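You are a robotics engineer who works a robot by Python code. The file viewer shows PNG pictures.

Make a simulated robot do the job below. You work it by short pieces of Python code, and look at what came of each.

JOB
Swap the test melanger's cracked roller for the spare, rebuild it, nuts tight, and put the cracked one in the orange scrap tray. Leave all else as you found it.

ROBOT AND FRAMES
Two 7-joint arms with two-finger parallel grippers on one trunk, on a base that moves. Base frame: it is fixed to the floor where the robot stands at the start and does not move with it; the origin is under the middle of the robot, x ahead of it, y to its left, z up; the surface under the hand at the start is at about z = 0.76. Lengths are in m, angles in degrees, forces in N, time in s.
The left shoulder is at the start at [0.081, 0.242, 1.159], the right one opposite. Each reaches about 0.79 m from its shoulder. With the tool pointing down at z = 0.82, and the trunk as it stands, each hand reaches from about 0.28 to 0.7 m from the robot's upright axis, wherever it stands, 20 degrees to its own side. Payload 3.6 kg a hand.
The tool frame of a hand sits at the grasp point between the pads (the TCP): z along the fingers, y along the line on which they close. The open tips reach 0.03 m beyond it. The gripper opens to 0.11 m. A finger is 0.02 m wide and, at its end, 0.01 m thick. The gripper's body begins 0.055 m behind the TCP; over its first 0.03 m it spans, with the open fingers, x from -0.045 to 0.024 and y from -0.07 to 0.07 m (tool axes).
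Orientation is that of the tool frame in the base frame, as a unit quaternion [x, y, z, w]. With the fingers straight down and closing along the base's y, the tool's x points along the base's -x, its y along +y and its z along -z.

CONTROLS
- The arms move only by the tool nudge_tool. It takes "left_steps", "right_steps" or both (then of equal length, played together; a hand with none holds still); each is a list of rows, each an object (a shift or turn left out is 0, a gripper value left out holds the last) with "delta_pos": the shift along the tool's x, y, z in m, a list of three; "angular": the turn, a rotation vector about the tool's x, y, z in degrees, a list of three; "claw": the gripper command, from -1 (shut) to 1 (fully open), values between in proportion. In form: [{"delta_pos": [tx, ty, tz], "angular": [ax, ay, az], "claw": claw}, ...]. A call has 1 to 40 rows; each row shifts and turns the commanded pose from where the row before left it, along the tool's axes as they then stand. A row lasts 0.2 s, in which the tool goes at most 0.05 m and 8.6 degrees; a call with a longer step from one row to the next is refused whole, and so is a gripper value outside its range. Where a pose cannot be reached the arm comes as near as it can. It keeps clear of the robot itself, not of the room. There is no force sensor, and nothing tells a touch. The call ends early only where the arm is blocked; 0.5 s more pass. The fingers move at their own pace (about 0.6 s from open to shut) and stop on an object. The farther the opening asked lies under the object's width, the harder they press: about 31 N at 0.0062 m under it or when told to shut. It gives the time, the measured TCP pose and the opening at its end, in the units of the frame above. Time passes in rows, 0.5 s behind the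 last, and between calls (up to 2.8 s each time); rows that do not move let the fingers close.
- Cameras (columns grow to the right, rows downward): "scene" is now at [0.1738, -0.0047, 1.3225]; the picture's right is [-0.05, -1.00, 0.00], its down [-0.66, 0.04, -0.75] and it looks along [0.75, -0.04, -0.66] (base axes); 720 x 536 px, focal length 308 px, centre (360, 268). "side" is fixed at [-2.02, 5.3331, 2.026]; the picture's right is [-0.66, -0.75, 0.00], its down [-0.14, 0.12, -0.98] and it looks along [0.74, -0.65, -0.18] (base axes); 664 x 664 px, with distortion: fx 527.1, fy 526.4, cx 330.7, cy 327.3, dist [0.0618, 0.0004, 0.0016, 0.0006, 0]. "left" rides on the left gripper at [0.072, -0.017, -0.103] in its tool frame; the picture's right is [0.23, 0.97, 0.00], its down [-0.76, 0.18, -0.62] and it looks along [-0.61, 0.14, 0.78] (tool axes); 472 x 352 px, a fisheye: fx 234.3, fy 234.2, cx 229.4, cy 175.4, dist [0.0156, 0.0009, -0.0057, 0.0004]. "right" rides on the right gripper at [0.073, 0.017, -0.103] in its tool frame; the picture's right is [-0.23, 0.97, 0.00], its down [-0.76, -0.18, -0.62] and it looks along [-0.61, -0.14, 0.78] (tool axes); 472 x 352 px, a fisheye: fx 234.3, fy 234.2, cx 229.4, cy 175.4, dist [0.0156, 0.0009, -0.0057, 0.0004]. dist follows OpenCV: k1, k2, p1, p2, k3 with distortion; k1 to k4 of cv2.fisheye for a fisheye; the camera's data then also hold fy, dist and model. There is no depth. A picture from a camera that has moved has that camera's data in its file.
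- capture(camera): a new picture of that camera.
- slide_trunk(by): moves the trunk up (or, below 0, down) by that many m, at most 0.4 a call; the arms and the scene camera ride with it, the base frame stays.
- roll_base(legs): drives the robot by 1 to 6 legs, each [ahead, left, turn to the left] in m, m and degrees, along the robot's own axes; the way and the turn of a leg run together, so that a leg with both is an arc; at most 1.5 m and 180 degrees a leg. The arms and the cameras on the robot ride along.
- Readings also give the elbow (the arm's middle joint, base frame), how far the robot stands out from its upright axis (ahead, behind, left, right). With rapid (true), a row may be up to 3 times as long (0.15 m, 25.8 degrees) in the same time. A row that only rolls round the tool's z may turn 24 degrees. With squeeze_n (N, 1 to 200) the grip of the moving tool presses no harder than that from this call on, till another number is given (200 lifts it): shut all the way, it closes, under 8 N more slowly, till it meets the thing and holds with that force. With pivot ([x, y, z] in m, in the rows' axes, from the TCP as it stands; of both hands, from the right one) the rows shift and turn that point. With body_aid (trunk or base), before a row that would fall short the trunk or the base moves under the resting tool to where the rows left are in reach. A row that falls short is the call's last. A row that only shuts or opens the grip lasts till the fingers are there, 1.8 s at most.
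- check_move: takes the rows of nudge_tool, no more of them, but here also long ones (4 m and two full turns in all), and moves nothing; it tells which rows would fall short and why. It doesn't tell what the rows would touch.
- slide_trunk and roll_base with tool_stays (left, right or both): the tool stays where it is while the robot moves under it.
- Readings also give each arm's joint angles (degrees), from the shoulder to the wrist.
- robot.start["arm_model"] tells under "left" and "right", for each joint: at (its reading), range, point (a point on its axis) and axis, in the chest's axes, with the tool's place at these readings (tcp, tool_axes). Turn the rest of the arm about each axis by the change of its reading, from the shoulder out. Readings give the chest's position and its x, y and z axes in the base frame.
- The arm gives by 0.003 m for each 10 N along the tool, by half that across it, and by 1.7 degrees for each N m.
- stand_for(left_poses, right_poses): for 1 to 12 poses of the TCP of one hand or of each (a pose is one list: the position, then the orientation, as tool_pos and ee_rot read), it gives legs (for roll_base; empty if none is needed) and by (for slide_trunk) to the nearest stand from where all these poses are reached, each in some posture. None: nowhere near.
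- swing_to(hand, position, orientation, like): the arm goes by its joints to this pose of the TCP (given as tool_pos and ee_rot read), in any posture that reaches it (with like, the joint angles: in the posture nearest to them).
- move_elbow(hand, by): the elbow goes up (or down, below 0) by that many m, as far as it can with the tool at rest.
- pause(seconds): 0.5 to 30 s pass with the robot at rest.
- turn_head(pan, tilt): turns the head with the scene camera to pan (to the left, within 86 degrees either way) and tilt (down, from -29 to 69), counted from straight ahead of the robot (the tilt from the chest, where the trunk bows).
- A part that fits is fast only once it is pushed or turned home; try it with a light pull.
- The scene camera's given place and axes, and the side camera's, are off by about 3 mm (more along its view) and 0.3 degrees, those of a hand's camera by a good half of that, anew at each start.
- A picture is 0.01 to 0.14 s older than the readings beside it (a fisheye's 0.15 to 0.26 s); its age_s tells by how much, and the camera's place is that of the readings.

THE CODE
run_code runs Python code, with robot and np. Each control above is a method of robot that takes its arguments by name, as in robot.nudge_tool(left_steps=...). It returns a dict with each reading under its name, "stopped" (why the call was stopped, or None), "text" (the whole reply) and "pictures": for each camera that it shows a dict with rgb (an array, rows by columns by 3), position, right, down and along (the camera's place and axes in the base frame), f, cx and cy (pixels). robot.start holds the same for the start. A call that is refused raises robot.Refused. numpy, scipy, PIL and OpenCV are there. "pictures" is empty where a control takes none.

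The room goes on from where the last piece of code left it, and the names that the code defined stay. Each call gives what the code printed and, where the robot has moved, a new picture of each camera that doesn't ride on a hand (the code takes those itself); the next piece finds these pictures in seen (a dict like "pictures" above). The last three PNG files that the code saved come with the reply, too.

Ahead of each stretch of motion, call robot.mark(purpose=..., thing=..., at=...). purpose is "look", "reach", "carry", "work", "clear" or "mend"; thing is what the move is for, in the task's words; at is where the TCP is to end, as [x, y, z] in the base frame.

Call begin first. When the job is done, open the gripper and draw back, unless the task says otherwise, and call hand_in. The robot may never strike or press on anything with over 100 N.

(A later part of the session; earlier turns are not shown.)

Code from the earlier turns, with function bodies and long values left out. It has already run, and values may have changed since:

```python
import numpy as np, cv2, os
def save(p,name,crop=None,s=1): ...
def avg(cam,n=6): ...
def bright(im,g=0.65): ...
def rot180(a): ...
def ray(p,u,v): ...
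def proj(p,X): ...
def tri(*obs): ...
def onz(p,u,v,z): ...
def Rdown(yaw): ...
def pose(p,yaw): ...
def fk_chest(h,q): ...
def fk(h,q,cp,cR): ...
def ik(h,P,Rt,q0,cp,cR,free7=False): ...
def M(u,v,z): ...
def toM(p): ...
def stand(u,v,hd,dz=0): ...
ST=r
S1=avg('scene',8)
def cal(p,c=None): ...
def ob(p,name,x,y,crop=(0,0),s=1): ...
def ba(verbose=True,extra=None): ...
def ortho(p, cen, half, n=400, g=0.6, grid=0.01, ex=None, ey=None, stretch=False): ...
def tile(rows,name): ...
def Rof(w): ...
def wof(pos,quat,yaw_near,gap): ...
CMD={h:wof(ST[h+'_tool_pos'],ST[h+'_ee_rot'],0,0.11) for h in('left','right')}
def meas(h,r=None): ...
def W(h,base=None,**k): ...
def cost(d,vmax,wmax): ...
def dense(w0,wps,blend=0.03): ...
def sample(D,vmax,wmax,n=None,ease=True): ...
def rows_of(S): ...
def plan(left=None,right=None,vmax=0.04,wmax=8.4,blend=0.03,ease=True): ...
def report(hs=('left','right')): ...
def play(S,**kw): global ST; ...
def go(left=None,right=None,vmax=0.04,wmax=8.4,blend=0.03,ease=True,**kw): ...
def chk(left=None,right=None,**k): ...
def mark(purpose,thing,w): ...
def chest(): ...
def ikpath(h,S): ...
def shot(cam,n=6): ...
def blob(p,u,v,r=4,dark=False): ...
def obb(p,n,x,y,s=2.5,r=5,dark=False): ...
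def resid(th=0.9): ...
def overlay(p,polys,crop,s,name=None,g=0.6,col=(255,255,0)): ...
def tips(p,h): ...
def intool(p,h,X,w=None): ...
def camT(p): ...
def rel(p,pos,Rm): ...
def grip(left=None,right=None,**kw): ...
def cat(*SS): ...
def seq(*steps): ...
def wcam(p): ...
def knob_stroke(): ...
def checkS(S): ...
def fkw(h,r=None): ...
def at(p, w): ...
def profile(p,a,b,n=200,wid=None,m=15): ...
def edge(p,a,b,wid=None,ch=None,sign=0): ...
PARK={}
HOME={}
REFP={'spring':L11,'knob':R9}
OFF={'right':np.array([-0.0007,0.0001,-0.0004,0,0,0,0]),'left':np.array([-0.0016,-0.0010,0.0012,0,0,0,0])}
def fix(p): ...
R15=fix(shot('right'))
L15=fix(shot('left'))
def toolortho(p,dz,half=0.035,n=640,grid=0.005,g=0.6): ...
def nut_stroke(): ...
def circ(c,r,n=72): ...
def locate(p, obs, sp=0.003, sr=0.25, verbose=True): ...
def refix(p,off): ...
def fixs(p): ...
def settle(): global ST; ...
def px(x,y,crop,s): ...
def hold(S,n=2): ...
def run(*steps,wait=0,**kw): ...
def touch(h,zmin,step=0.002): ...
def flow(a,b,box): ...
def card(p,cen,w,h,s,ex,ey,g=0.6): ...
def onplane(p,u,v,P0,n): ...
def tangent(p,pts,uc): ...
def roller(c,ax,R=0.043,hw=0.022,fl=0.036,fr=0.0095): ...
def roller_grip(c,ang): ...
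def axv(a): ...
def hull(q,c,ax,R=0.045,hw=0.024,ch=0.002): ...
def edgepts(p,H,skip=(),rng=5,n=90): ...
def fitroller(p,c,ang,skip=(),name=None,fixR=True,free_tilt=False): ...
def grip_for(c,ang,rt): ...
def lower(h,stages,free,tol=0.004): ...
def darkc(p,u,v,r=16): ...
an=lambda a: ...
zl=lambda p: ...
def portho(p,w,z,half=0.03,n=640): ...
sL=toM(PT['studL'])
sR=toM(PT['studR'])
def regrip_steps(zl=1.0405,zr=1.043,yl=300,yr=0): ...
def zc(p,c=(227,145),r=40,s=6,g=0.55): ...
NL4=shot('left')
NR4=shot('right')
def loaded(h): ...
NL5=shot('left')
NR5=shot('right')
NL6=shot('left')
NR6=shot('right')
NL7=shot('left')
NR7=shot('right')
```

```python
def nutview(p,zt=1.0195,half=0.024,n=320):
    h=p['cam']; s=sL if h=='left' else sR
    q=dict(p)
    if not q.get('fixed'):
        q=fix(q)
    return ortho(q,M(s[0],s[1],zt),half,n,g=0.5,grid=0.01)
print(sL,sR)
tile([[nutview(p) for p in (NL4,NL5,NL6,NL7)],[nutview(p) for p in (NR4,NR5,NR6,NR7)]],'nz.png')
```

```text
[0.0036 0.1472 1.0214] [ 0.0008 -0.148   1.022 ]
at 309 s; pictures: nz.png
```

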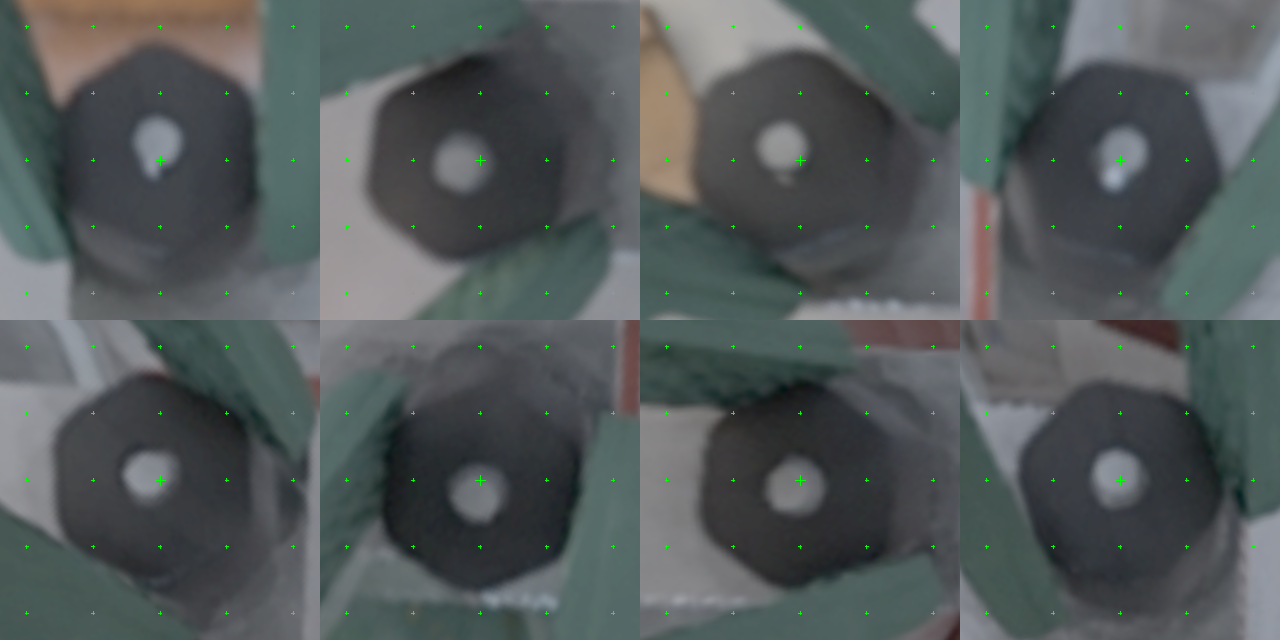

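```python
def nv2(p,zt=1.0195,half=0.024,n=320):
    h=p['cam']; w=p['cmd'][h]+OFF[h]; Rm=Rof(w)
    dz=(p['w'][h][2]-zt)
    return ortho(fix(p),M(*w[:3])+Rm.apply([0,0,dz]),half,n,g=0.5,grid=0.01,ex=Rm.apply([0,1,0]),ey=Rm.apply([1,0,0]),stretch=True)
NL7b=shot('left'); NR7b=shot('right')
tile([[nv2(p) for p in (NL4,NL5,NL6,NL7)],[nv2(p) for p in (NR4,NR5,NR6,NR7)],[zc(p,s=4) for p in (NL4,NL5,NL6,NL7)],[zc(p,s=4) for p in (NR4,NR5,NR6,NR7)]],'nz.png')
```

```text
at 309 s; pictures: nz.png
```

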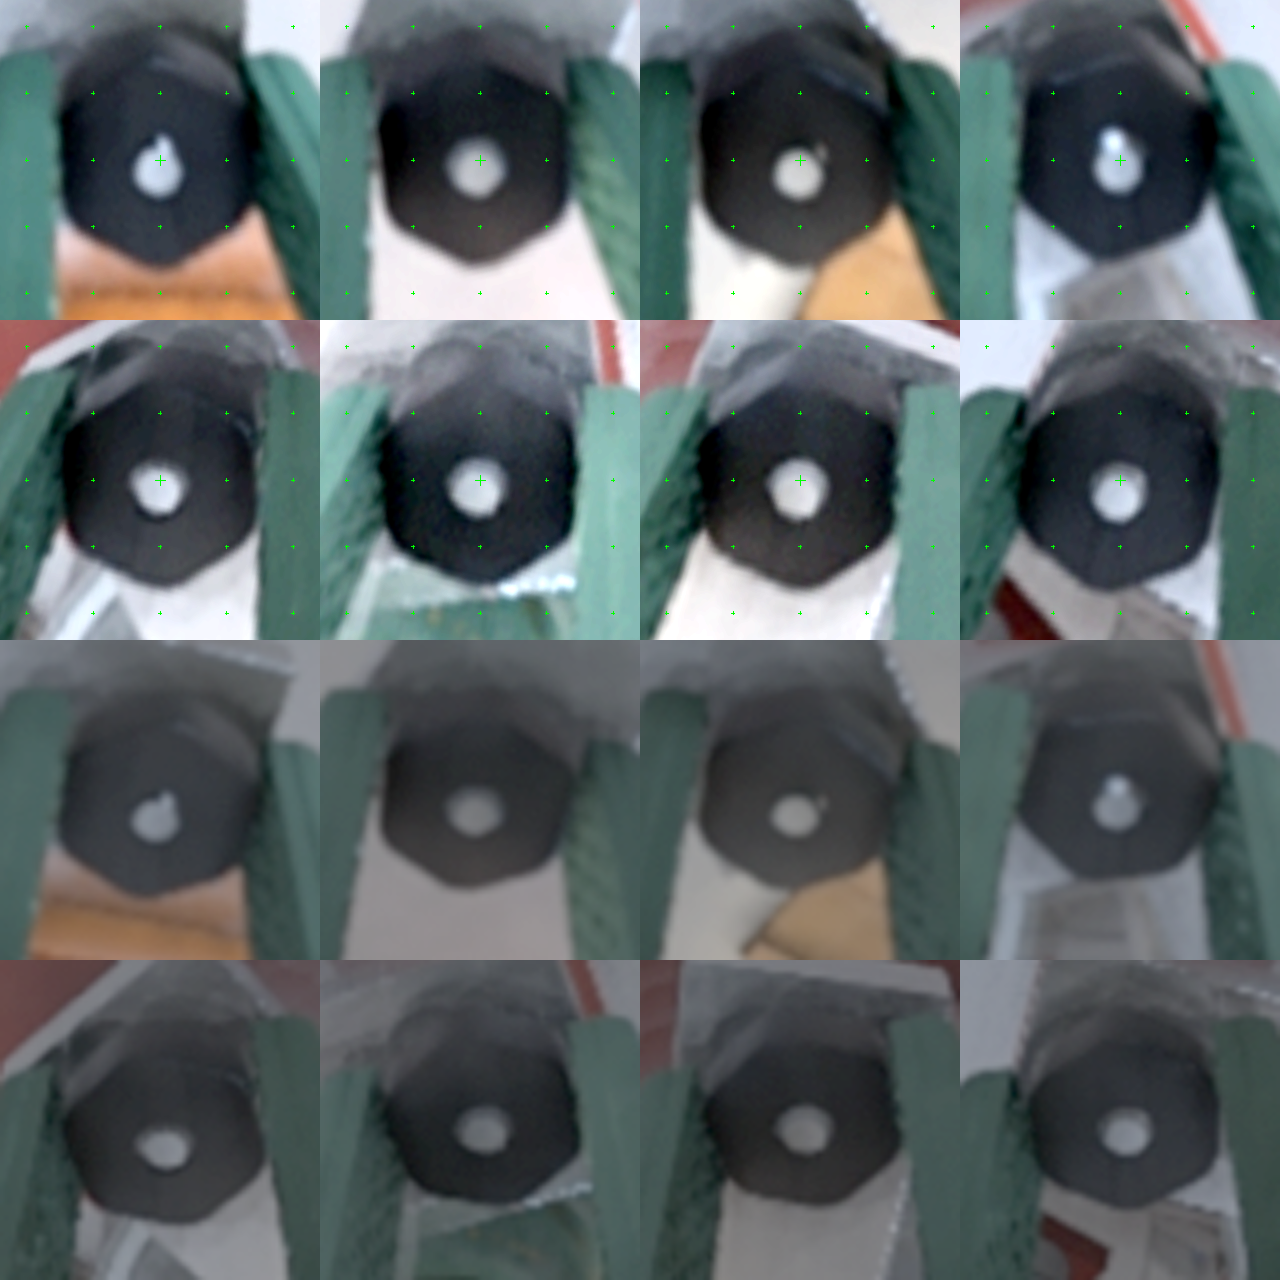

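```python
mark('work','two black nuts',W('left',z=1.0402))
run(('grip',{'left':0.044,'right':0.044}),
    dict(left=dict(yaw=18,z=1.0402),right=dict(yaw=-280,z=1.0418),wmax=20),
    ('grip',{'left':0,'right':0}),wait=1)
NL8=shot('left'); NR8=shot('right')
tile([[nv2(NL8),nv2(NR8)]],'nz.png')
```

```text
t 311.6 rows 6 ["left joints allow a turn about the tool's z of: [60.0, -320.0]", "right joints allow a turn about the tool's z of: [70.0, -310.0]"]
left cmd [ 0.0062  0.1489  1.0402 18.      0.      0.      0.    ] | err mm [-1.7 -0.7 -1.8] deg [ 0.09 -0.24  0.1 ] gap 0.0308 | q [123.6, 28.6, -103.8, 112.3, -100.6, 96.7, -111.6]
right cmd [   0.0018   -0.1485    1.0418 -280.        0.        0.        0.    ] | err mm [-0.3  0.6 -1.6] deg [ 0.15 -0.03 -0.16] gap 0.0303 | q [96.6, 49.1, -71.6, 120.0, -132.6, 132.7, 122.4]
at 312 s; pictures: scene, side, nz.png
```

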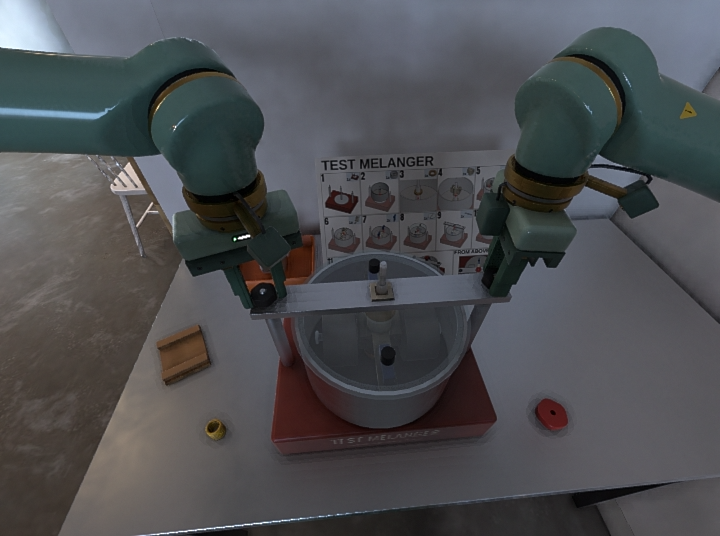

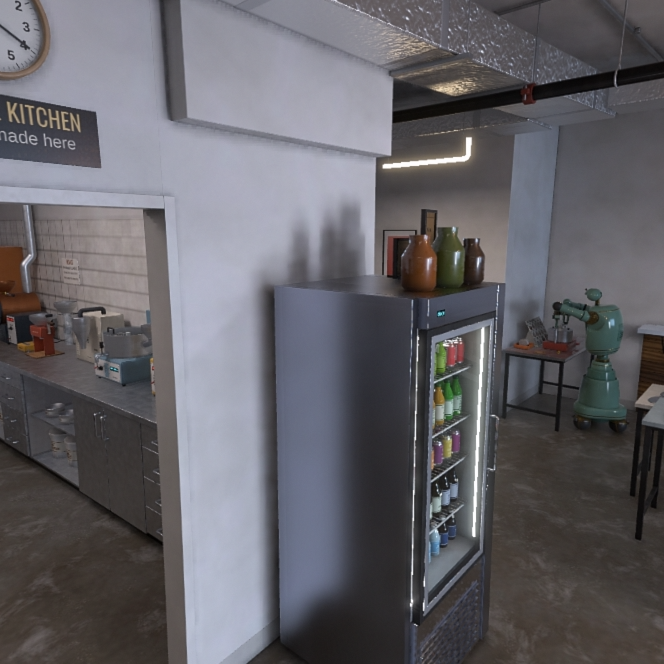

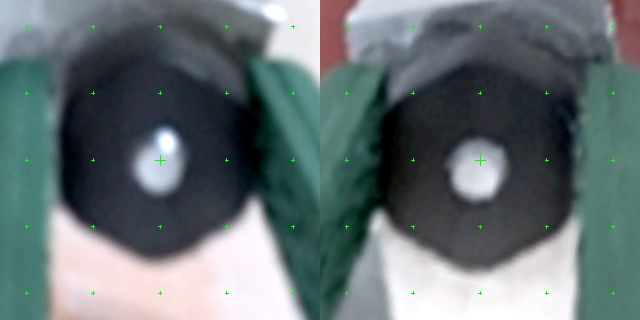

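```python
mark('work','two black nuts',W('left'))
run(dict(left=dict(yaw=-2),right=dict(yaw=-300),wmax=5,ease=False),wait=2)
NL9=shot('left'); NR9=shot('right')
print(L15.get('cmd',{}).get('left'),R15.get('cmd',{}).get('right'),L15['w']['left'],R15['w']['right'])
tile([[nv2(NL8),nv2(NL9),nutview(NL8),nutview(NL9)],[nv2(NR8),nv2(NR9),nutview(NR8),nutview(NR9)]],'nz.png')
```

```text
t 313.4 rows 6 ["left joints allow a turn about the tool's z of: [40.0, -340.0]", "right joints allow a turn about the tool's z of: [50.0, -330.0]"]
left cmd [ 0.0062  0.1489  1.0402 -2.      0.      0.      0.    ] | err mm [-1.  -1.  -1.8] deg [ 0.95 -0.01 -0.11] gap 0.0299 | q [124.4, 28.5, -104.6, 112.4, -99.9, 95.7, -130.4]
right cmd [   0.0018   -0.1485    1.0418 -300.        0.        0.        0.    ] | err mm [-0.4  0.9 -1.8] deg [0.85 0.1  0.05] gap 0.0307 | q [94.1, 48.6, -68.6, 120.3, -135.7, 135.7, 139.8]
[0.0052 0.1482 1.037  0.     0.     0.     0.048 ] [   0.0012   -0.1484    1.0385 -300.        0.        0.        0.048 ] [ 0.004   0.1479  1.0375 -0.0247 -0.21    0.2468  0.0478] [   0.0016   -0.1491    1.0366 -299.5633   -0.31     -0.1486    0.0476]
at 313 s; pictures: scene, side, nz.png
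```

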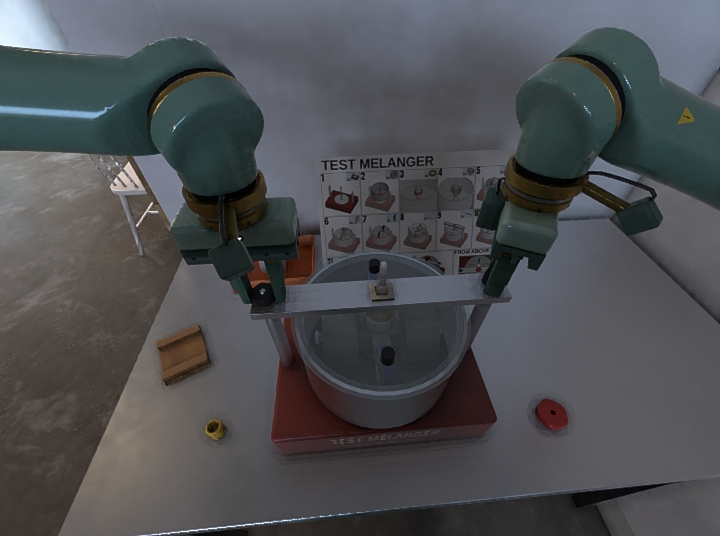

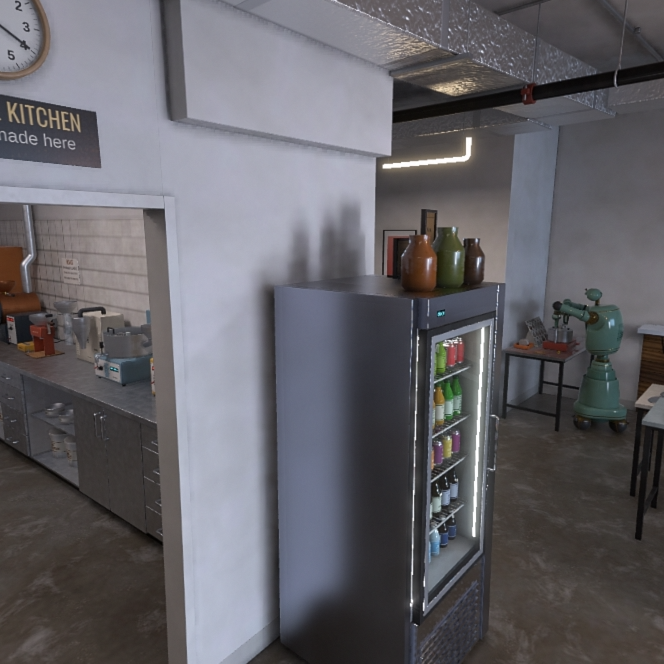

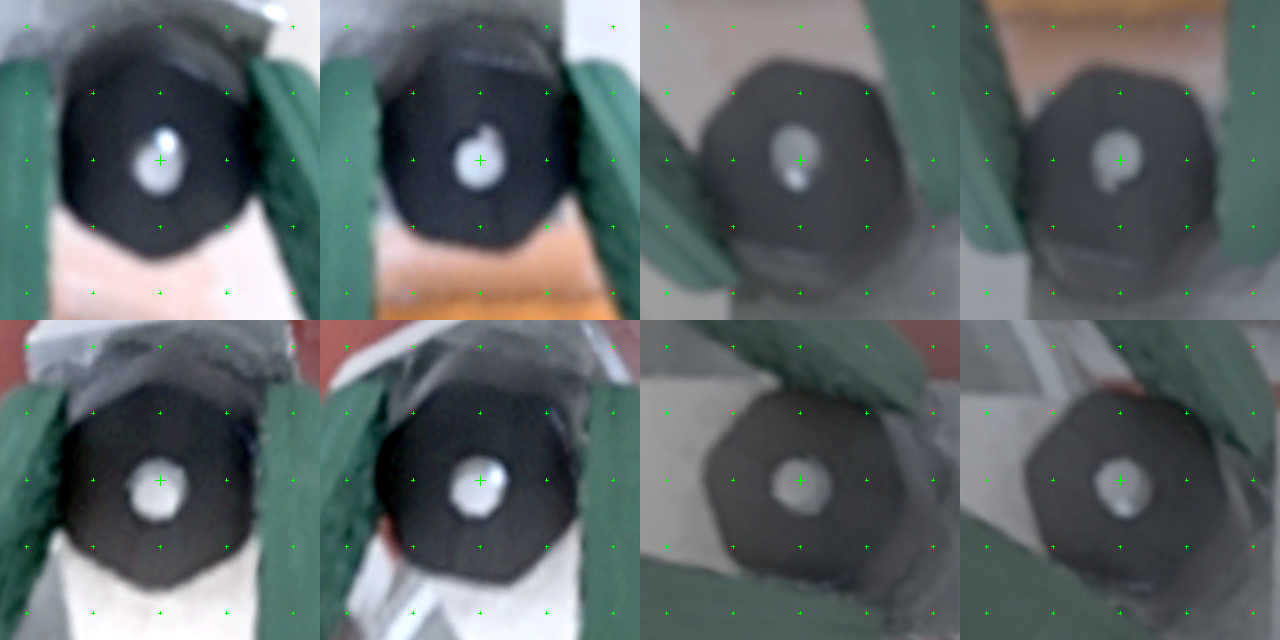

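```python
def raw_ortho(p,cen,half=0.024,n=320):
    q=dict(p)
    if 'raw' in q: q.update(q['raw'])
    return ortho(q,cen,half,n,g=0.5,grid=0.01,stretch=True)
tile([[raw_ortho(L15,M(sL[0],sL[1],1.0195)),raw_ortho(NL9,M(sL[0],sL[1],1.0195)),raw_ortho(R15,M(sR[0],sR[1],1.0195)),raw_ortho(NR9,M(sR[0],sR[1],1.0195))]],'nz.png')
S9=shot('scene')
def crop(p,x0,y0,x1,y1,s=4,g=0.7):
    a=p['rgb'][y0:y1,x0:x1].astype(float)/255
    return cv2.resize((a**g*255).astype(np.uint8),None,fx=s,fy=s,interpolation=cv2.INTER_CUBIC)
tile([[crop(S1,230,230,530,330)],[crop(S9,230,230,530,330)]],'sc.png')
tile([[REFP['spring_table']['rgb'],REFP['knob_table']['rgb']],[REFP['spring']['rgb'],REFP['knob']['rgb']]],'refs.png')
for k in('spring_table','knob_table','spring','knob'): 
    p=REFP[k]; print(k,p['cam'],p.get('cmd',{}).get(p['cam']),p['w'][p['cam']])
print(PARK,HOME,OFF)
```

```text
spring_table left [-0.07   0.27   0.798 10.     0.     0.     0.045] [-0.0707  0.2708  0.7976  9.8    -0.0006  0.1146  0.0456]
knob_table right [ -0.1     -0.28     0.7993 -54.       0.       0.       0.065 ] [ -0.1008  -0.2797   0.7974 -53.6113   0.0597   0.0978   0.0648]
spring left [0.003 0.    1.046 0.    0.    0.    0.   ] [ 0.001   0.0005  1.0479  0.0894  0.1142 -0.0091  0.0233]
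knob right [ -0.1    -0.28    0.815 -54.      0.      0.      0.   ] [ -0.0994  -0.2796   0.8134 -53.7607   0.0379  -0.1576   0.0448]
{'knob': array([ -0.1   ,  -0.28  ,   0.7993, -54.    ,   0.    ,   0.    ,   0.065 ]), 'spring': array([-0.07 ,  0.27 ,  0.798, 10.   ,  0.   ,  0.   ,  0.045]), 'nutL': array([ -0.08  ,   0.35  ,   0.7922, 300.    ,   0.    ,   0.    ,   0.048 ]), 'nutR': array([ -0.03  ,  -0.28  ,   0.7925, -54.    ,   0.    ,   0.    ,   0.048 ]), 'bridge': array([  0.115 ,  -0.385 ,   0.7965, -90.7   ,   0.    ,   0.    ,   0.065 ]), 'lid': array([  0.02  ,  -0.455 ,   0.8052, -90.7   ,   0.    ,   0.    ,   0.04  ])} {'spring': array([0.003, 0.   , 1.046, 0.   , 0.   , 0.   , 0.   ]), 'knob': array([ 0.0024, -0.0016,  1.0893, 18.    ,  0.    ,  0.    ,  0.    ]), 'nutL': array([  0.0052,   0.1477,   1.0479, 300.    ,   0.    ,   0.    ,   0.    ]), 'nutR': array([ 0.0012, -0.1484,  1.0494,  0.    ,  0.    ,  0.    ,  0.    ]), 'bridge': array([  0.0031,  -0.0006,   1.029 , -90.7   ,   0.    ,   0.    ,   0.    ]), 'lid': array([  0.0785,   0.0004,   1.0045, -90.7   ,   0.    ,   0.    ,   0.    ]), 'holder': array([  0.0047,   0.0005,   1.028 , -90.4   ,   0.    ,   0.    ,   0.    ]), 'roller': array([  0.0218,  -0.0577,   0.9593, 179.5   , -23.9991,   0.2094,   0.    ])} {'right': array([-0.0019,  0.0002, -0.004 ,  0.    ,  0.    ,  0.    ,  0.    ]), 'left': array([-0.0026, -0.0013, -0.0015,  0.    ,  0.    ,  0.    ,  0.    ])}
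at 313 s; pictures: nz.png, sc.png, refs.png
```

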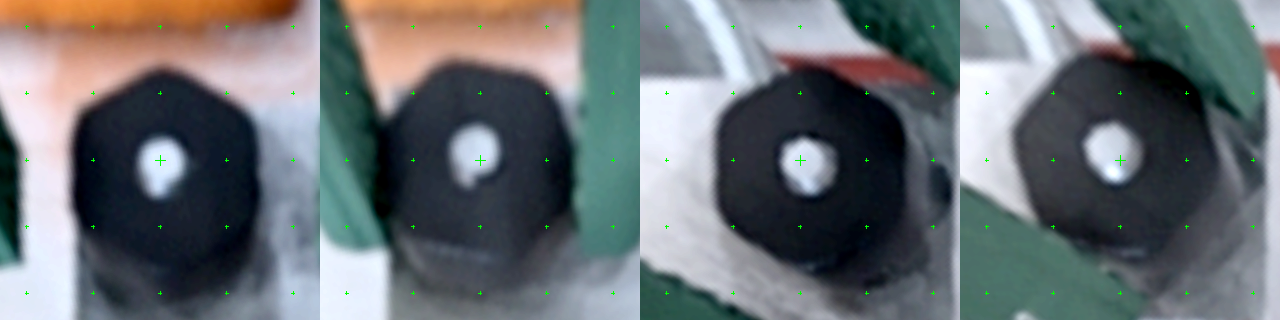

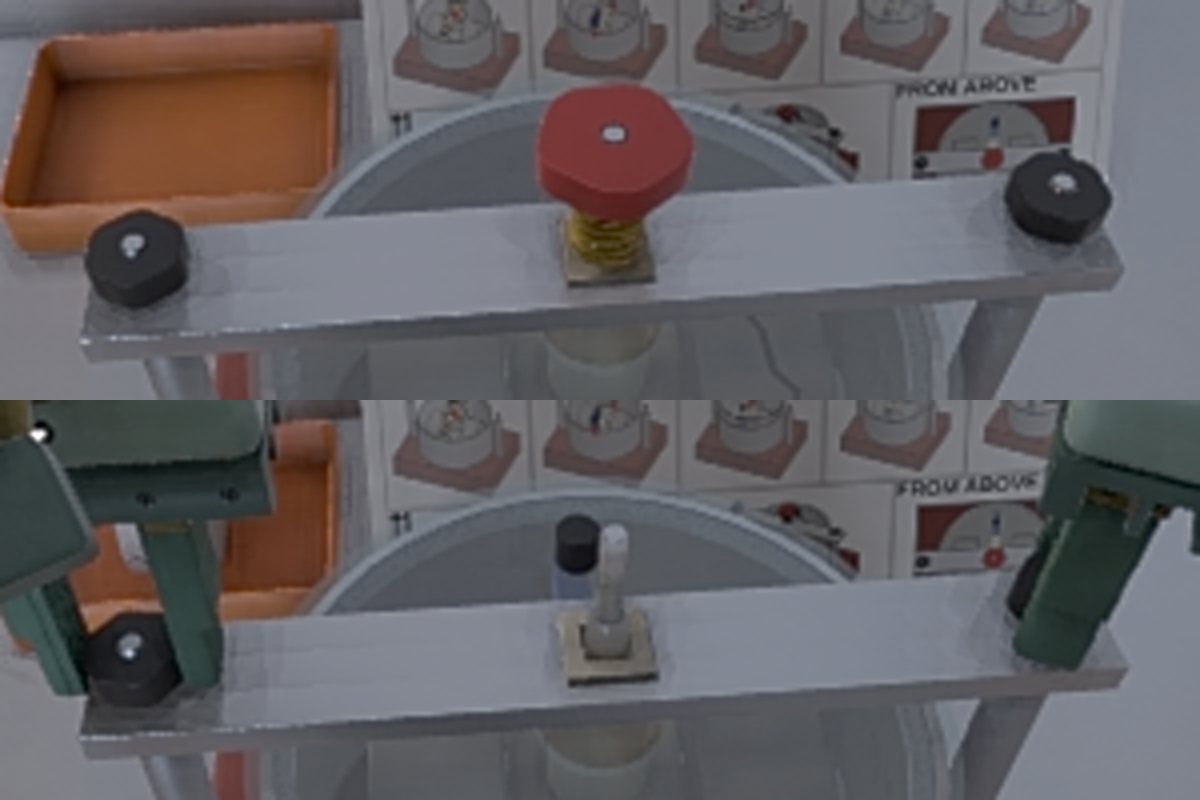

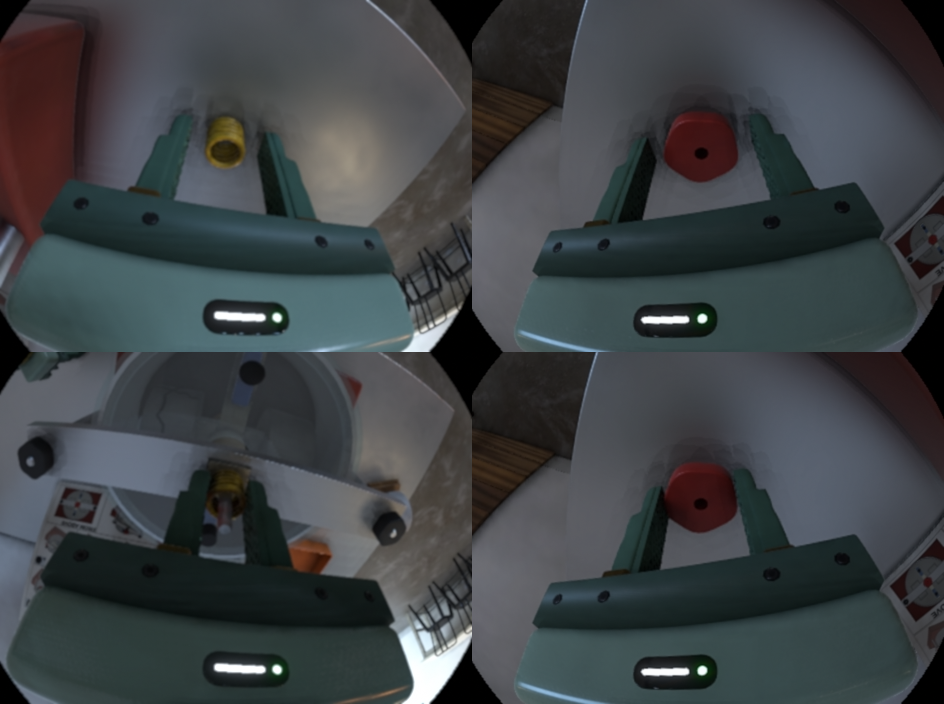

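```python
a=S9['rgb'].astype(float)
def blob(mask,box):
    x0,y0,x1,y1=box; ys,xs=np.nonzero(mask[y0:y1,x0:x1]); return xs.mean()+x0+.5,ys.mean()+y0+.5,len(xs)
red=(a[...,0]>1.6*a[...,1])&(a[...,0]>50); yel=(a[...,0]>1.5*a[...,2])&(a[...,1]>1.3*a[...,2])&(a[...,0]>35)
bs=blob(yel,(190,405,245,455)); bk=blob(red,(520,385,590,445)); print(bs,bk)
print('spring',toM(onz(S9,bs[0],bs[1],0.775)),'knob',toM(onz(S9,bk[0],bk[1],0.780)))
steps=[('grip',{'left':0.045,'right':0.045}),
 dict(left=[dict(z=1.085),dict(u=-0.06,v=0.265,z=1.06,yaw=10),dict(u=-0.0685,v=0.271,z=0.97),dict(z=0.85)],
      right=[dict(z=1.085),dict(u=-0.09,v=-0.275,z=1.07,yaw=-170,gap=0.065),dict(u=-0.10,v=-0.28,z=0.97,yaw=-80),dict(z=0.855,yaw=-54)],wmax=16,blend=0.04)]
S=seq(*steps); print(len(S['left']),checkS(S)); print(S['right'].round(3)); print(S['left'].round(3))
```

```text
(np.float64(215.9055944055944), np.float64(429.8916083916084), 286) (np.float64(552.2327586206897), np.float64(415.08477011494256), 696)
spring [-0.0739  0.2683  0.775 ] knob [-0.1022 -0.281   0.78  ]
21 True
[[   0.002   -0.149    1.042 -300.       0.       0.       0.   ]
 [   0.002   -0.149    1.042 -300.       0.       0.       0.045]
 [   0.002   -0.149    1.061 -300.       0.       0.       0.045]
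 [  -0.007   -0.16     1.081 -287.848    0.       0.       0.047]
 [  -0.018   -0.175    1.082 -272.401    0.       0.       0.049]
 [  -0.029   -0.19     1.08  -256.954    0.       0.       0.052]
 [  -0.04    -0.205    1.078 -241.508    0.       0.       0.054]
 [  -0.05    -0.22     1.076 -226.061    0.       0.       0.056]
 [  -0.061   -0.235    1.075 -210.614    0.       0.       0.059]
 [  -0.072   -0.25     1.072 -195.167    0.       0.       0.061]
 [  -0.081   -0.262    1.067 -179.72     0.       0.       0.063]
 [  -0.087   -0.27     1.058 -164.273    0.       0.       0.064]
 [  -0.092   -0.275    1.045 -148.827    0.       0.       0.065]
 [  -0.094   -0.277    1.029 -133.38     0.       0.       0.065]
 [  -0.096   -0.278    1.012 -117.933    0.       0.       0.065]
 [  -0.097   -0.279    0.994 -102.486    0.       0.       0.065]
 [  -0.099   -0.279    0.971  -87.039    0.       0.       0.065]
 [  -0.1     -0.28     0.936  -72.507    0.       0.       0.065]
 [  -0.1     -0.28     0.897  -63.604    0.       0.       0.065]
 [  -0.1     -0.28     0.869  -57.056    0.       0.       0.065]
 [  -0.1     -0.28     0.855  -54.       0.       0.       0.065]]
[[ 0.006  0.149  1.04  -2.     0.     0.     0.   ]
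 [ 0.006  0.149  1.04  -2.     0.     0.     0.045]
 [ 0.006  0.149  1.051 -2.     0.     0.     0.045]
 [ 0.006  0.15   1.071 -1.875  0.     0.     0.045]
 [-0.003  0.166  1.08  -0.248  0.     0.     0.045]
 [-0.014  0.184  1.077  1.618  0.     0.     0.045]
 [-0.024  0.202  1.074  3.465  0.     0.     0.045]
 [-0.034  0.22   1.07   5.313  0.     0.     0.045]
 [-0.044  0.237  1.066  7.148  0.     0.     0.045]
 [-0.054  0.253  1.056  8.752  0.     0.     0.045]
 [-0.061  0.264  1.04   9.735  0.     0.     0.045]
 [-0.064  0.268  1.019 10.     0.     0.     0.045]
 [-0.066  0.269  0.998 10.     0.     0.     0.045]
 [-0.067  0.27   0.978 10.     0.     0.     0.045]
 [-0.068  0.271  0.957 10.     0.     0.     0.045]
 [-0.068  0.271  0.936 10.     0.     0.     0.045]
 [-0.068  0.271  0.915 10.     0.     0.     0.045]
 [-0.068  0.271  0.894 10.     0.     0.     0.045]
 [-0.068  0.271  0.873 10.     0.     0.     0.045]
 [-0.068  0.271  0.857 10.     0.     0.     0.045]
 [-0.068  0.271  0.85  10.     0.     0.     0.045]]
at 313 s; pictures: scene, side
```

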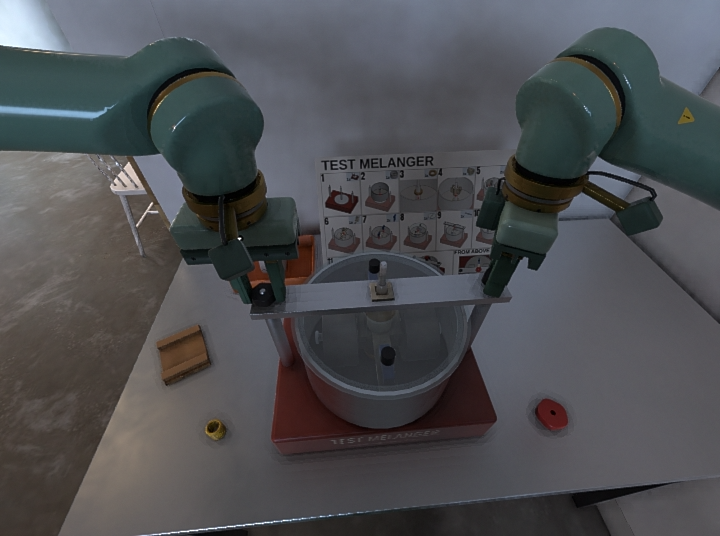

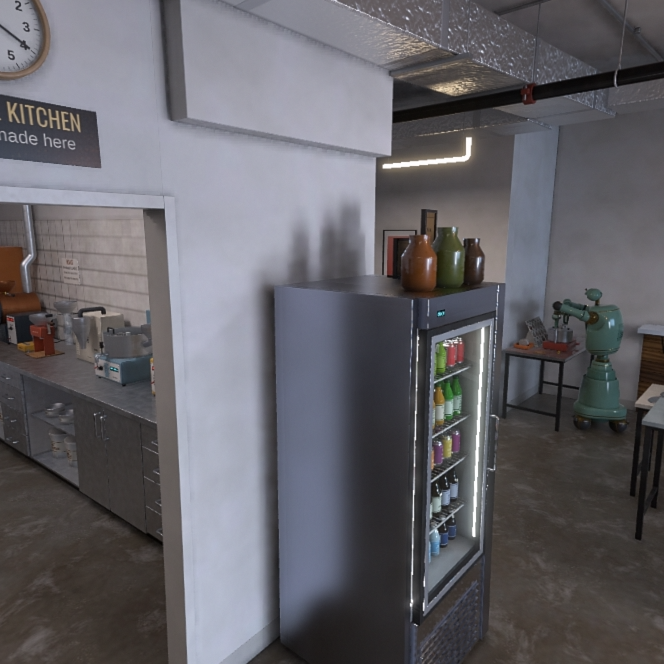

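```python
mark('clear','two black nuts',W('left',z=1.08))
S=seq(*steps)
S1_={h:s[:4] for h,s in S.items()}; S2_={h:s[3:] for h,s in S.items()}
mark('reach','spring and red knob',S['left'][-1])
play(hold(S,2))
SL1=shot('left'); SR1=shot('right')
tile([[SL1['rgb'],SR1['rgb']],[ortho(SL1,M(-0.07,0.27,0.787),0.04,472),ortho(SR1,M(-0.10,-0.28,0.789),0.04,472)]],'nz.png')
```

```text
Traceback (most recent call last):
  File "code101", line 5, in <module>
    play(hold(S,2))
    ~~~~^^^^^^^^^^^
  File "code11", line 60, in play
    r=robot.nudge_tool(**{h+'_steps':rows_of(s[i:i+41]) for h,s in S.items()},**kw); ST=r
Refused: row 3 steps farther than a row can; nothing moved
at 313 s; pictures: scene, side
```

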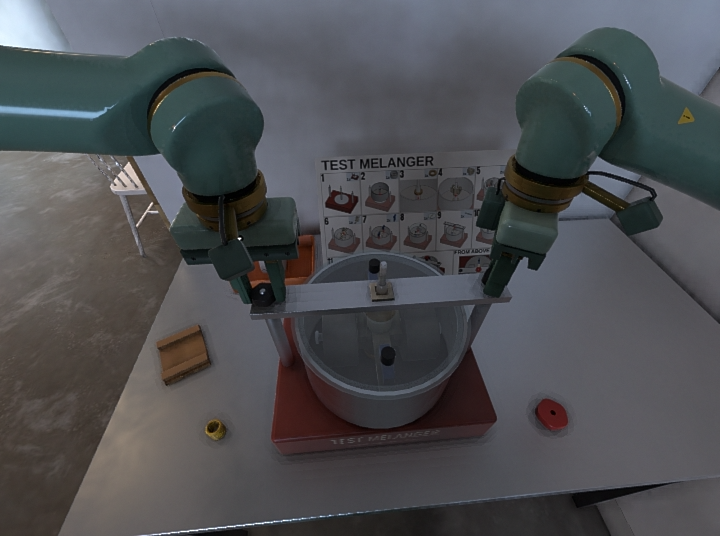

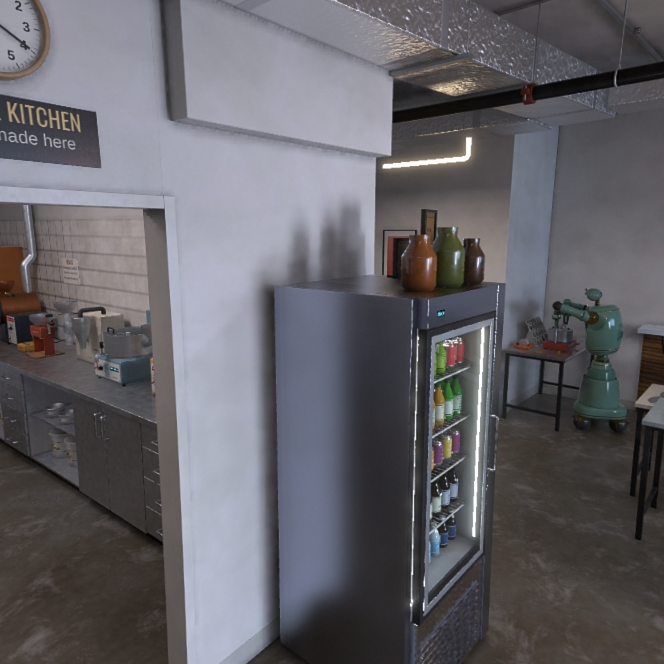

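```python
steps=[('grip',{'left':0.045,'right':0.045}),
 dict(left=[dict(z=1.085),dict(u=-0.06,v=0.265,z=1.06,yaw=10),dict(u=-0.0685,v=0.271,z=0.97),dict(z=0.85)],
      right=[dict(z=1.085,yaw=-292),dict(u=-0.09,v=-0.275,z=1.07,yaw=-228,gap=0.065),dict(u=-0.10,v=-0.28,z=0.97,yaw=-180),dict(z=0.855,yaw=-126)],blend=0.04)]
S=seq(*steps); print(len(S['left']),checkS(S)); print(S['right'].round(3)[:8])
mark('reach','spring and red knob',S['left'][-1])
run(*steps,wait=2)
SL1=shot('left'); SR1=shot('right')
tile([[SL1['rgb'],SR1['rgb']],[ortho(SL1,M(-0.07,0.27,0.787),0.04,472),ortho(SR1,M(-0.10,-0.28,0.789),0.04,472)]],'nz.png')
```

```text
25 True
[[   0.002   -0.149    1.042 -300.       0.       0.       0.   ]
 [   0.002   -0.149    1.042 -300.       0.       0.       0.045]
 [   0.002   -0.149    1.061 -296.436    0.       0.       0.045]
 [  -0.004   -0.157    1.079 -288.47     0.       0.       0.046]
 [  -0.015   -0.172    1.082 -280.387    0.       0.       0.049]
 [  -0.026   -0.187    1.08  -272.304    0.       0.       0.051]
 [  -0.038   -0.203    1.078 -264.221    0.       0.       0.054]
 [  -0.05    -0.219    1.077 -256.138    0.       0.       0.056]]
t 319.6 rows 26 ["left joints allow a turn about the tool's z of: [80.0, -310.0]", "right joints allow a turn about the tool's z of: [200.0, -150.0]"]
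left cmd [-0.0685  0.271   0.85   10.      0.      0.      0.045 ] | err mm [-1.8 -2.3 -2.8] deg [-0.09  0.   -0.11] gap 0.0446 | q [105.0, 50.9, -123.0, 132.2, -130.2, 78.5, -108.1]
right cmd [  -0.1     -0.28     0.855 -126.       0.       0.       0.065] | err mm [-1.8  1.1 -3.5] deg [-0.02 -0.36 -0.03] gap 0.0648 | q [78.0, 82.7, -94.1, 135.3, -136.7, 88.7, -24.5]
at 320 s; pictures: scene, side, nz.png
```

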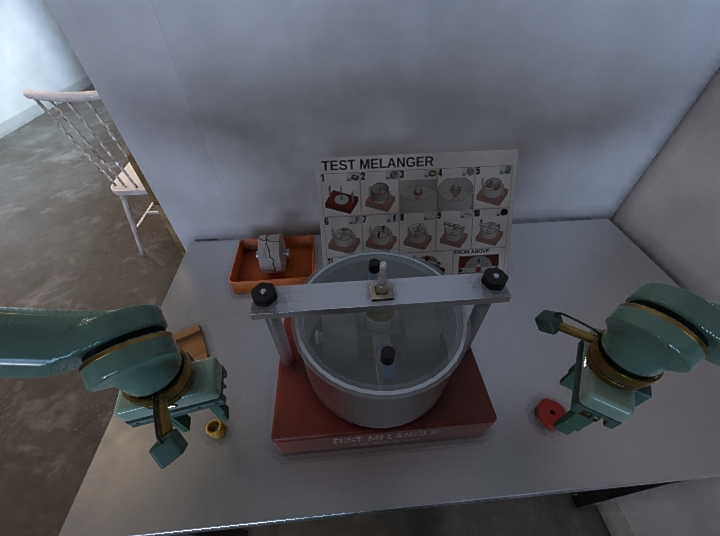

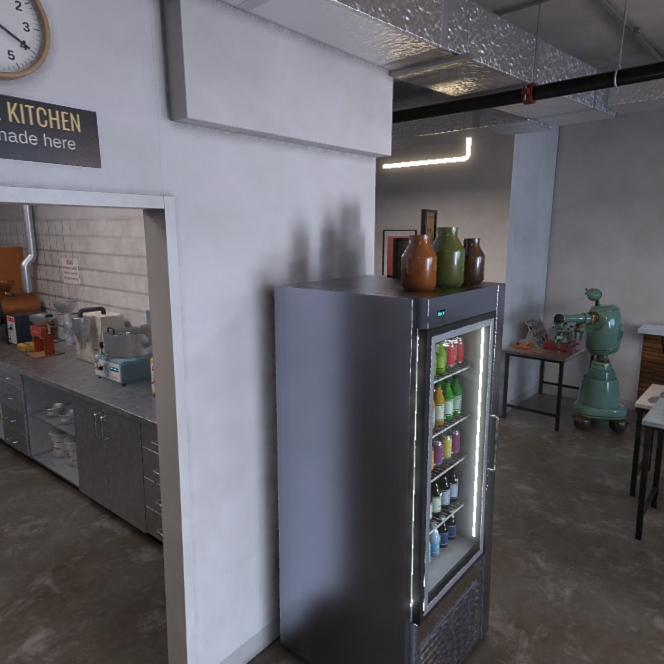

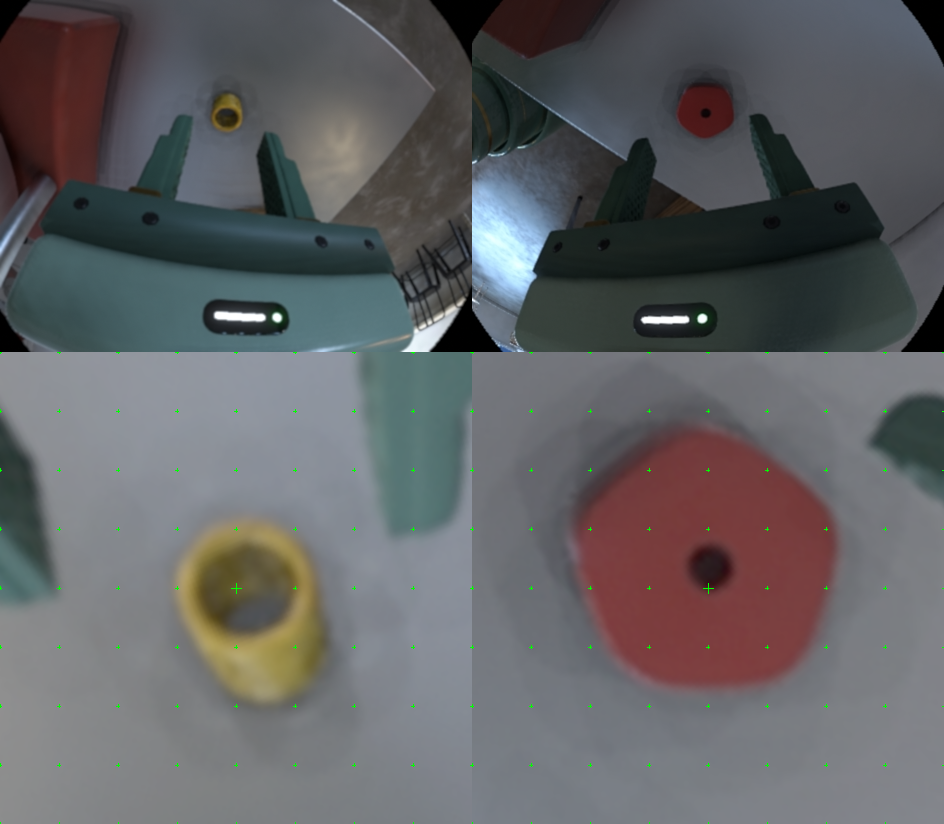

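```python
def rawp(p):
    q=dict(p)
    if 'raw' in q: q.update(q['raw'])
    return q
KT=rawp(REFP['knob_table']); STb=rawp(REFP['spring_table'])
def holec(p,c,r=7):
    a=p['rgb'].astype(float)[...,0]; y0,x0=int(c[1])-r,int(c[0])-r; s=a[y0:y0+2*r+1,x0:x0+2*r+1]
    w=np.clip(np.percentile(s,80)*0.85-s,0,None); ys,xs=np.mgrid[:2*r+1,:2*r+1]
    return (w*xs).sum()/w.sum()+x0+.5,(w*ys).sum()/w.sum()+y0+.5
h1=holec(KT,(229,153),9); h2=holec(SR1,(233,113),8); print(h1,h2)
X,res=tri((cal(KT),*h1),(cal(SR1),*h2)); print(toM(X),res)
for z in (0.778,0.781,0.784): print(z,toM(onz(cal(KT),*h1,z)),toM(onz(cal(SR1),*h2,z)))
tile([[ortho(STb,M(-0.07,0.27,0.785),0.025,400,grid=0.005),ortho(SL1,M(-0.07,0.27,0.785),0.025,400,grid=0.005)],
      [ortho(KT,M(-0.1,-0.28,0.781),0.03,400,grid=0.005),ortho(SR1,M(-0.1,-0.28,0.781),0.03,400,grid=0.005)]],'nz.png')
```

```text
(np.float64(229.45095253760803), np.float64(153.39504640567833)) (np.float64(233.82286925618803), np.float64(113.1814951056799))
[-0.0981 -0.2817  0.7828] [[-0.7, 0.6], [-0.2, -0.7]]
0.778 [-0.0967 -0.284   0.778 ] [-0.1    -0.2837  0.778 ]
0.781 [-0.0975 -0.2823  0.781 ] [-0.099  -0.2828  0.781 ]
0.784 [-0.0983 -0.2805  0.784 ] [-0.0981 -0.2819  0.784 ]
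at 320 s; pictures: nz.png
```

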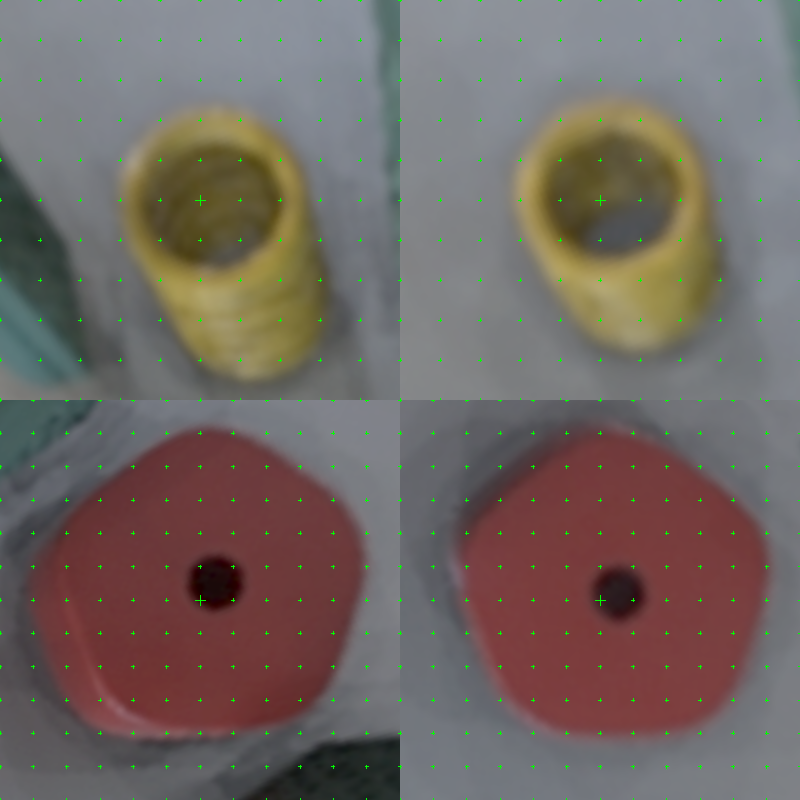

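```python
mark('reach','spring and red knob',W('left',z=0.8003))
run(dict(left=dict(u=-0.0683,v=0.2705,z=0.8003),right=dict(u=-0.0968,v=-0.2826,z=0.802),vmax=0.025),('grip',{'left':0,'right':0}),wait=2)
SL2=shot('left'); SR2=shot('right')
tile([[SL2['rgb'],SR2['rgb']],[toolortho(SL2,0.0125,0.03,472),toolortho(SR2,0.0155,0.03,472)]],'nz.png')
```

```text
t 321.8 rows 6 ["left joints allow a turn about the tool's z of: [80.0, -310.0]", "right joints allow a turn about the tool's z of: [190.0, -160.0]"]
left cmd [-0.0683  0.2705  0.8003 10.      0.      0.      0.    ] | err mm [-1.2 -2.3 -2.6] deg [-0.09 -0.11 -0.  ] gap 0.0234 | q [97.4, 48.3, -124.8, 127.0, -135.7, 73.6, -105.2]
right cmd [  -0.0968   -0.2826    0.802  -126.        0.        0.        0.    ] | err mm [-2.5  0.1 -3. ] deg [-0.02 -0.15  0.06] gap 0.0449 | q [75.2, 78.6, -101.2, 129.1, -140.2, 79.0, -19.7]
at 322 s; pictures: scene, side, nz.png
```

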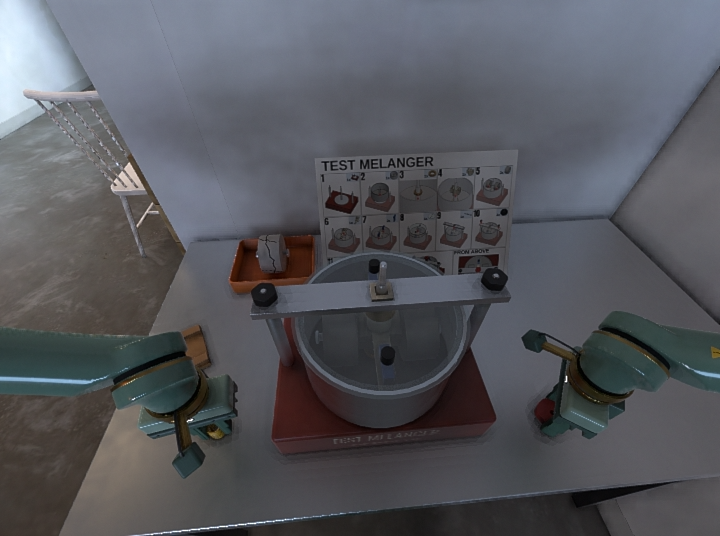

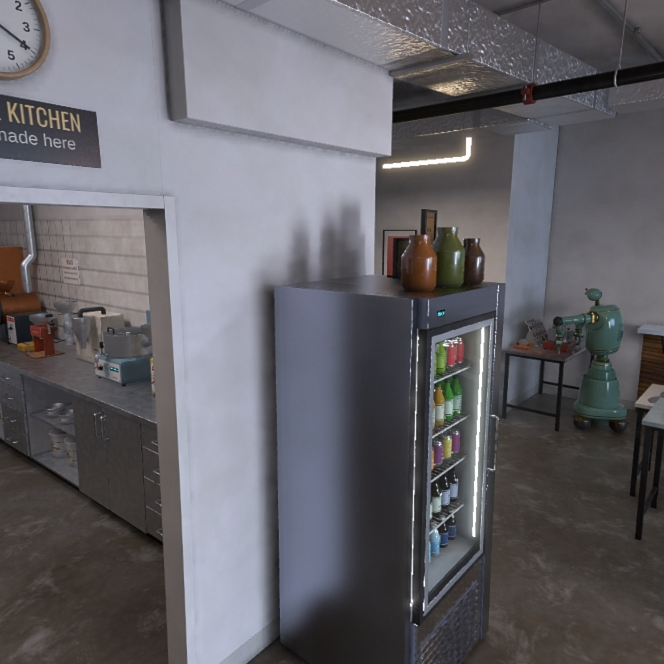

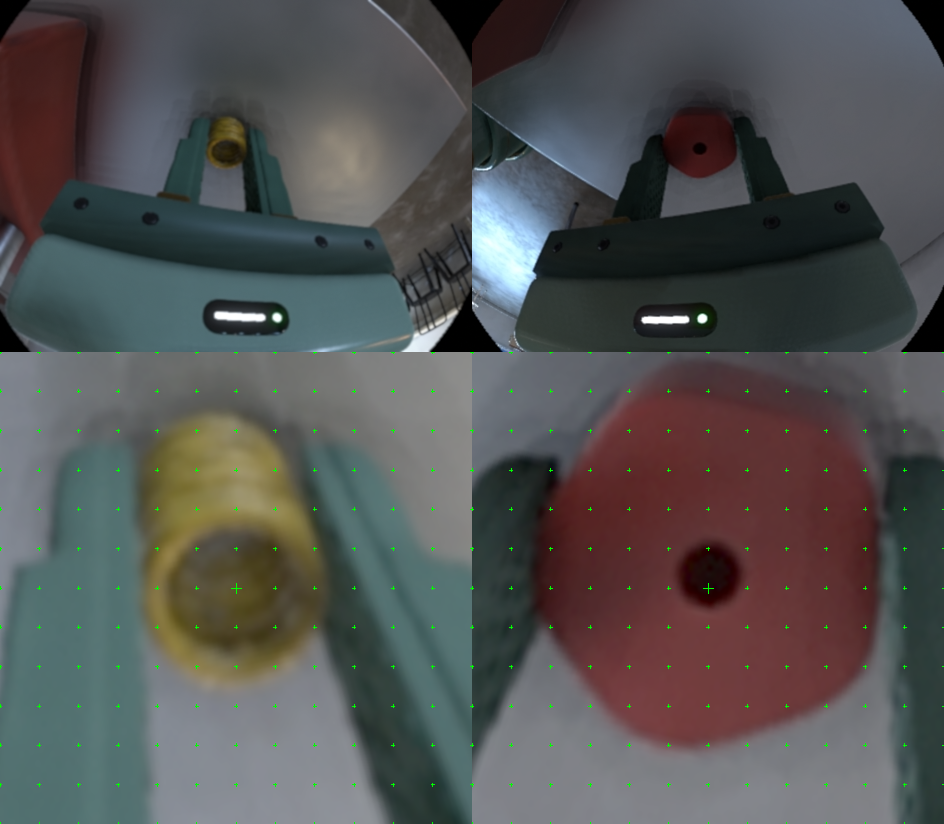

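```python
steps=[dict(left=[dict(u=-0.066,z=1.04),dict(u=-0.04,v=0.18,z=1.135,yaw=5),dict(u=0.0042,v=0.0008,z=1.135,yaw=0),dict(z=1.108)],
      right=[dict(z=0.86,yaw=-120),dict(u=-0.085,v=-0.28,z=1.03,yaw=-50),dict(u=-0.04,v=-0.25,z=1.13,yaw=18)],blend=0.035,vmax=0.036)]
S=seq(*steps); print(len(S['left']),checkS(S)); print(S['left'].round(3))
mark('carry','spring',S['left'][-1])
run(*steps,wait=2)
SL3=shot('left'); SR3=shot('right'); SS3=shot('scene')
tile([[SL3['rgb'],SR3['rgb']],[cv2.resize(zc(SL3),(472,472)),cv2.resize(crop(SS3,340,200,430,290),(472,472))]],'nz.png')
```

```text
CHECK: right hand would fall short: row 18, 19, 20 (row 18: joint 1, 7 at its end (1 is at the shoulder); short by 0.004 m and 2.0 degrees; another posture of the arm reaches the last pose; with body_aid the robot looks for a place from which the rows are in reach)
21 False
[[-0.068  0.27   0.8   10.     0.     0.     0.   ]
 [-0.068  0.27   0.816 10.     0.     0.     0.   ]
 [-0.068  0.27   0.846 10.     0.     0.     0.   ]
 [-0.068  0.27   0.877 10.     0.     0.     0.   ]
 [-0.067  0.27   0.908 10.     0.     0.     0.   ]
 [-0.067  0.27   0.938 10.     0.     0.     0.   ]
 [-0.067  0.27   0.969 10.     0.     0.     0.   ]
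 [-0.066  0.27   1.    10.     0.     0.     0.   ]
 [-0.065  0.267  1.03   9.81   0.     0.     0.   ]
 [-0.061  0.253  1.057  9.056  0.     0.     0.   ]
 [-0.055  0.233  1.079  7.931  0.     0.     0.   ]
 [-0.049  0.212  1.101  6.783  0.     0.     0.   ]
 [-0.043  0.19   1.122  5.638  0.     0.     0.   ]
 [-0.036  0.163  1.133  4.574  0.     0.     0.   ]
 [-0.029  0.133  1.135  3.701  0.     0.     0.   ]
 [-0.021  0.104  1.135  2.87   0.     0.     0.   ]
 [-0.014  0.074  1.135  2.038  0.     0.     0.   ]
 [-0.006  0.044  1.135  1.206  0.     0.     0.   ]
 [ 0.001  0.014  1.133  0.378  0.     0.     0.   ]
 [ 0.004  0.001  1.119  0.     0.     0.     0.   ]
 [ 0.004  0.001  1.108  0.     0.     0.     0.   ]]
CHECK: right hand would fall short: row 18, 19, 20 (row 18: joint 1, 7 at its end (1 is at the shoulder); short by 0.004 m and 2.0 degrees; another posture of the arm reaches the last pose; with body_aid the robot looks for a place from which the rows are in reach)
Traceback (most recent call last):
  File "code105", line 5, in <module>
    run(*steps,wait=2)
    ~~~^^^^^^^^^^^^^^^
  File "code49", line 8, in run
    if not checkS(S): raise RuntimeError('not in reach')
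                      ^^^^^^^^^^^^^^^^^^^^^^^^^^^^^^^^^^
RuntimeError: not in reach
at 322 s; pictures: scene, side
```

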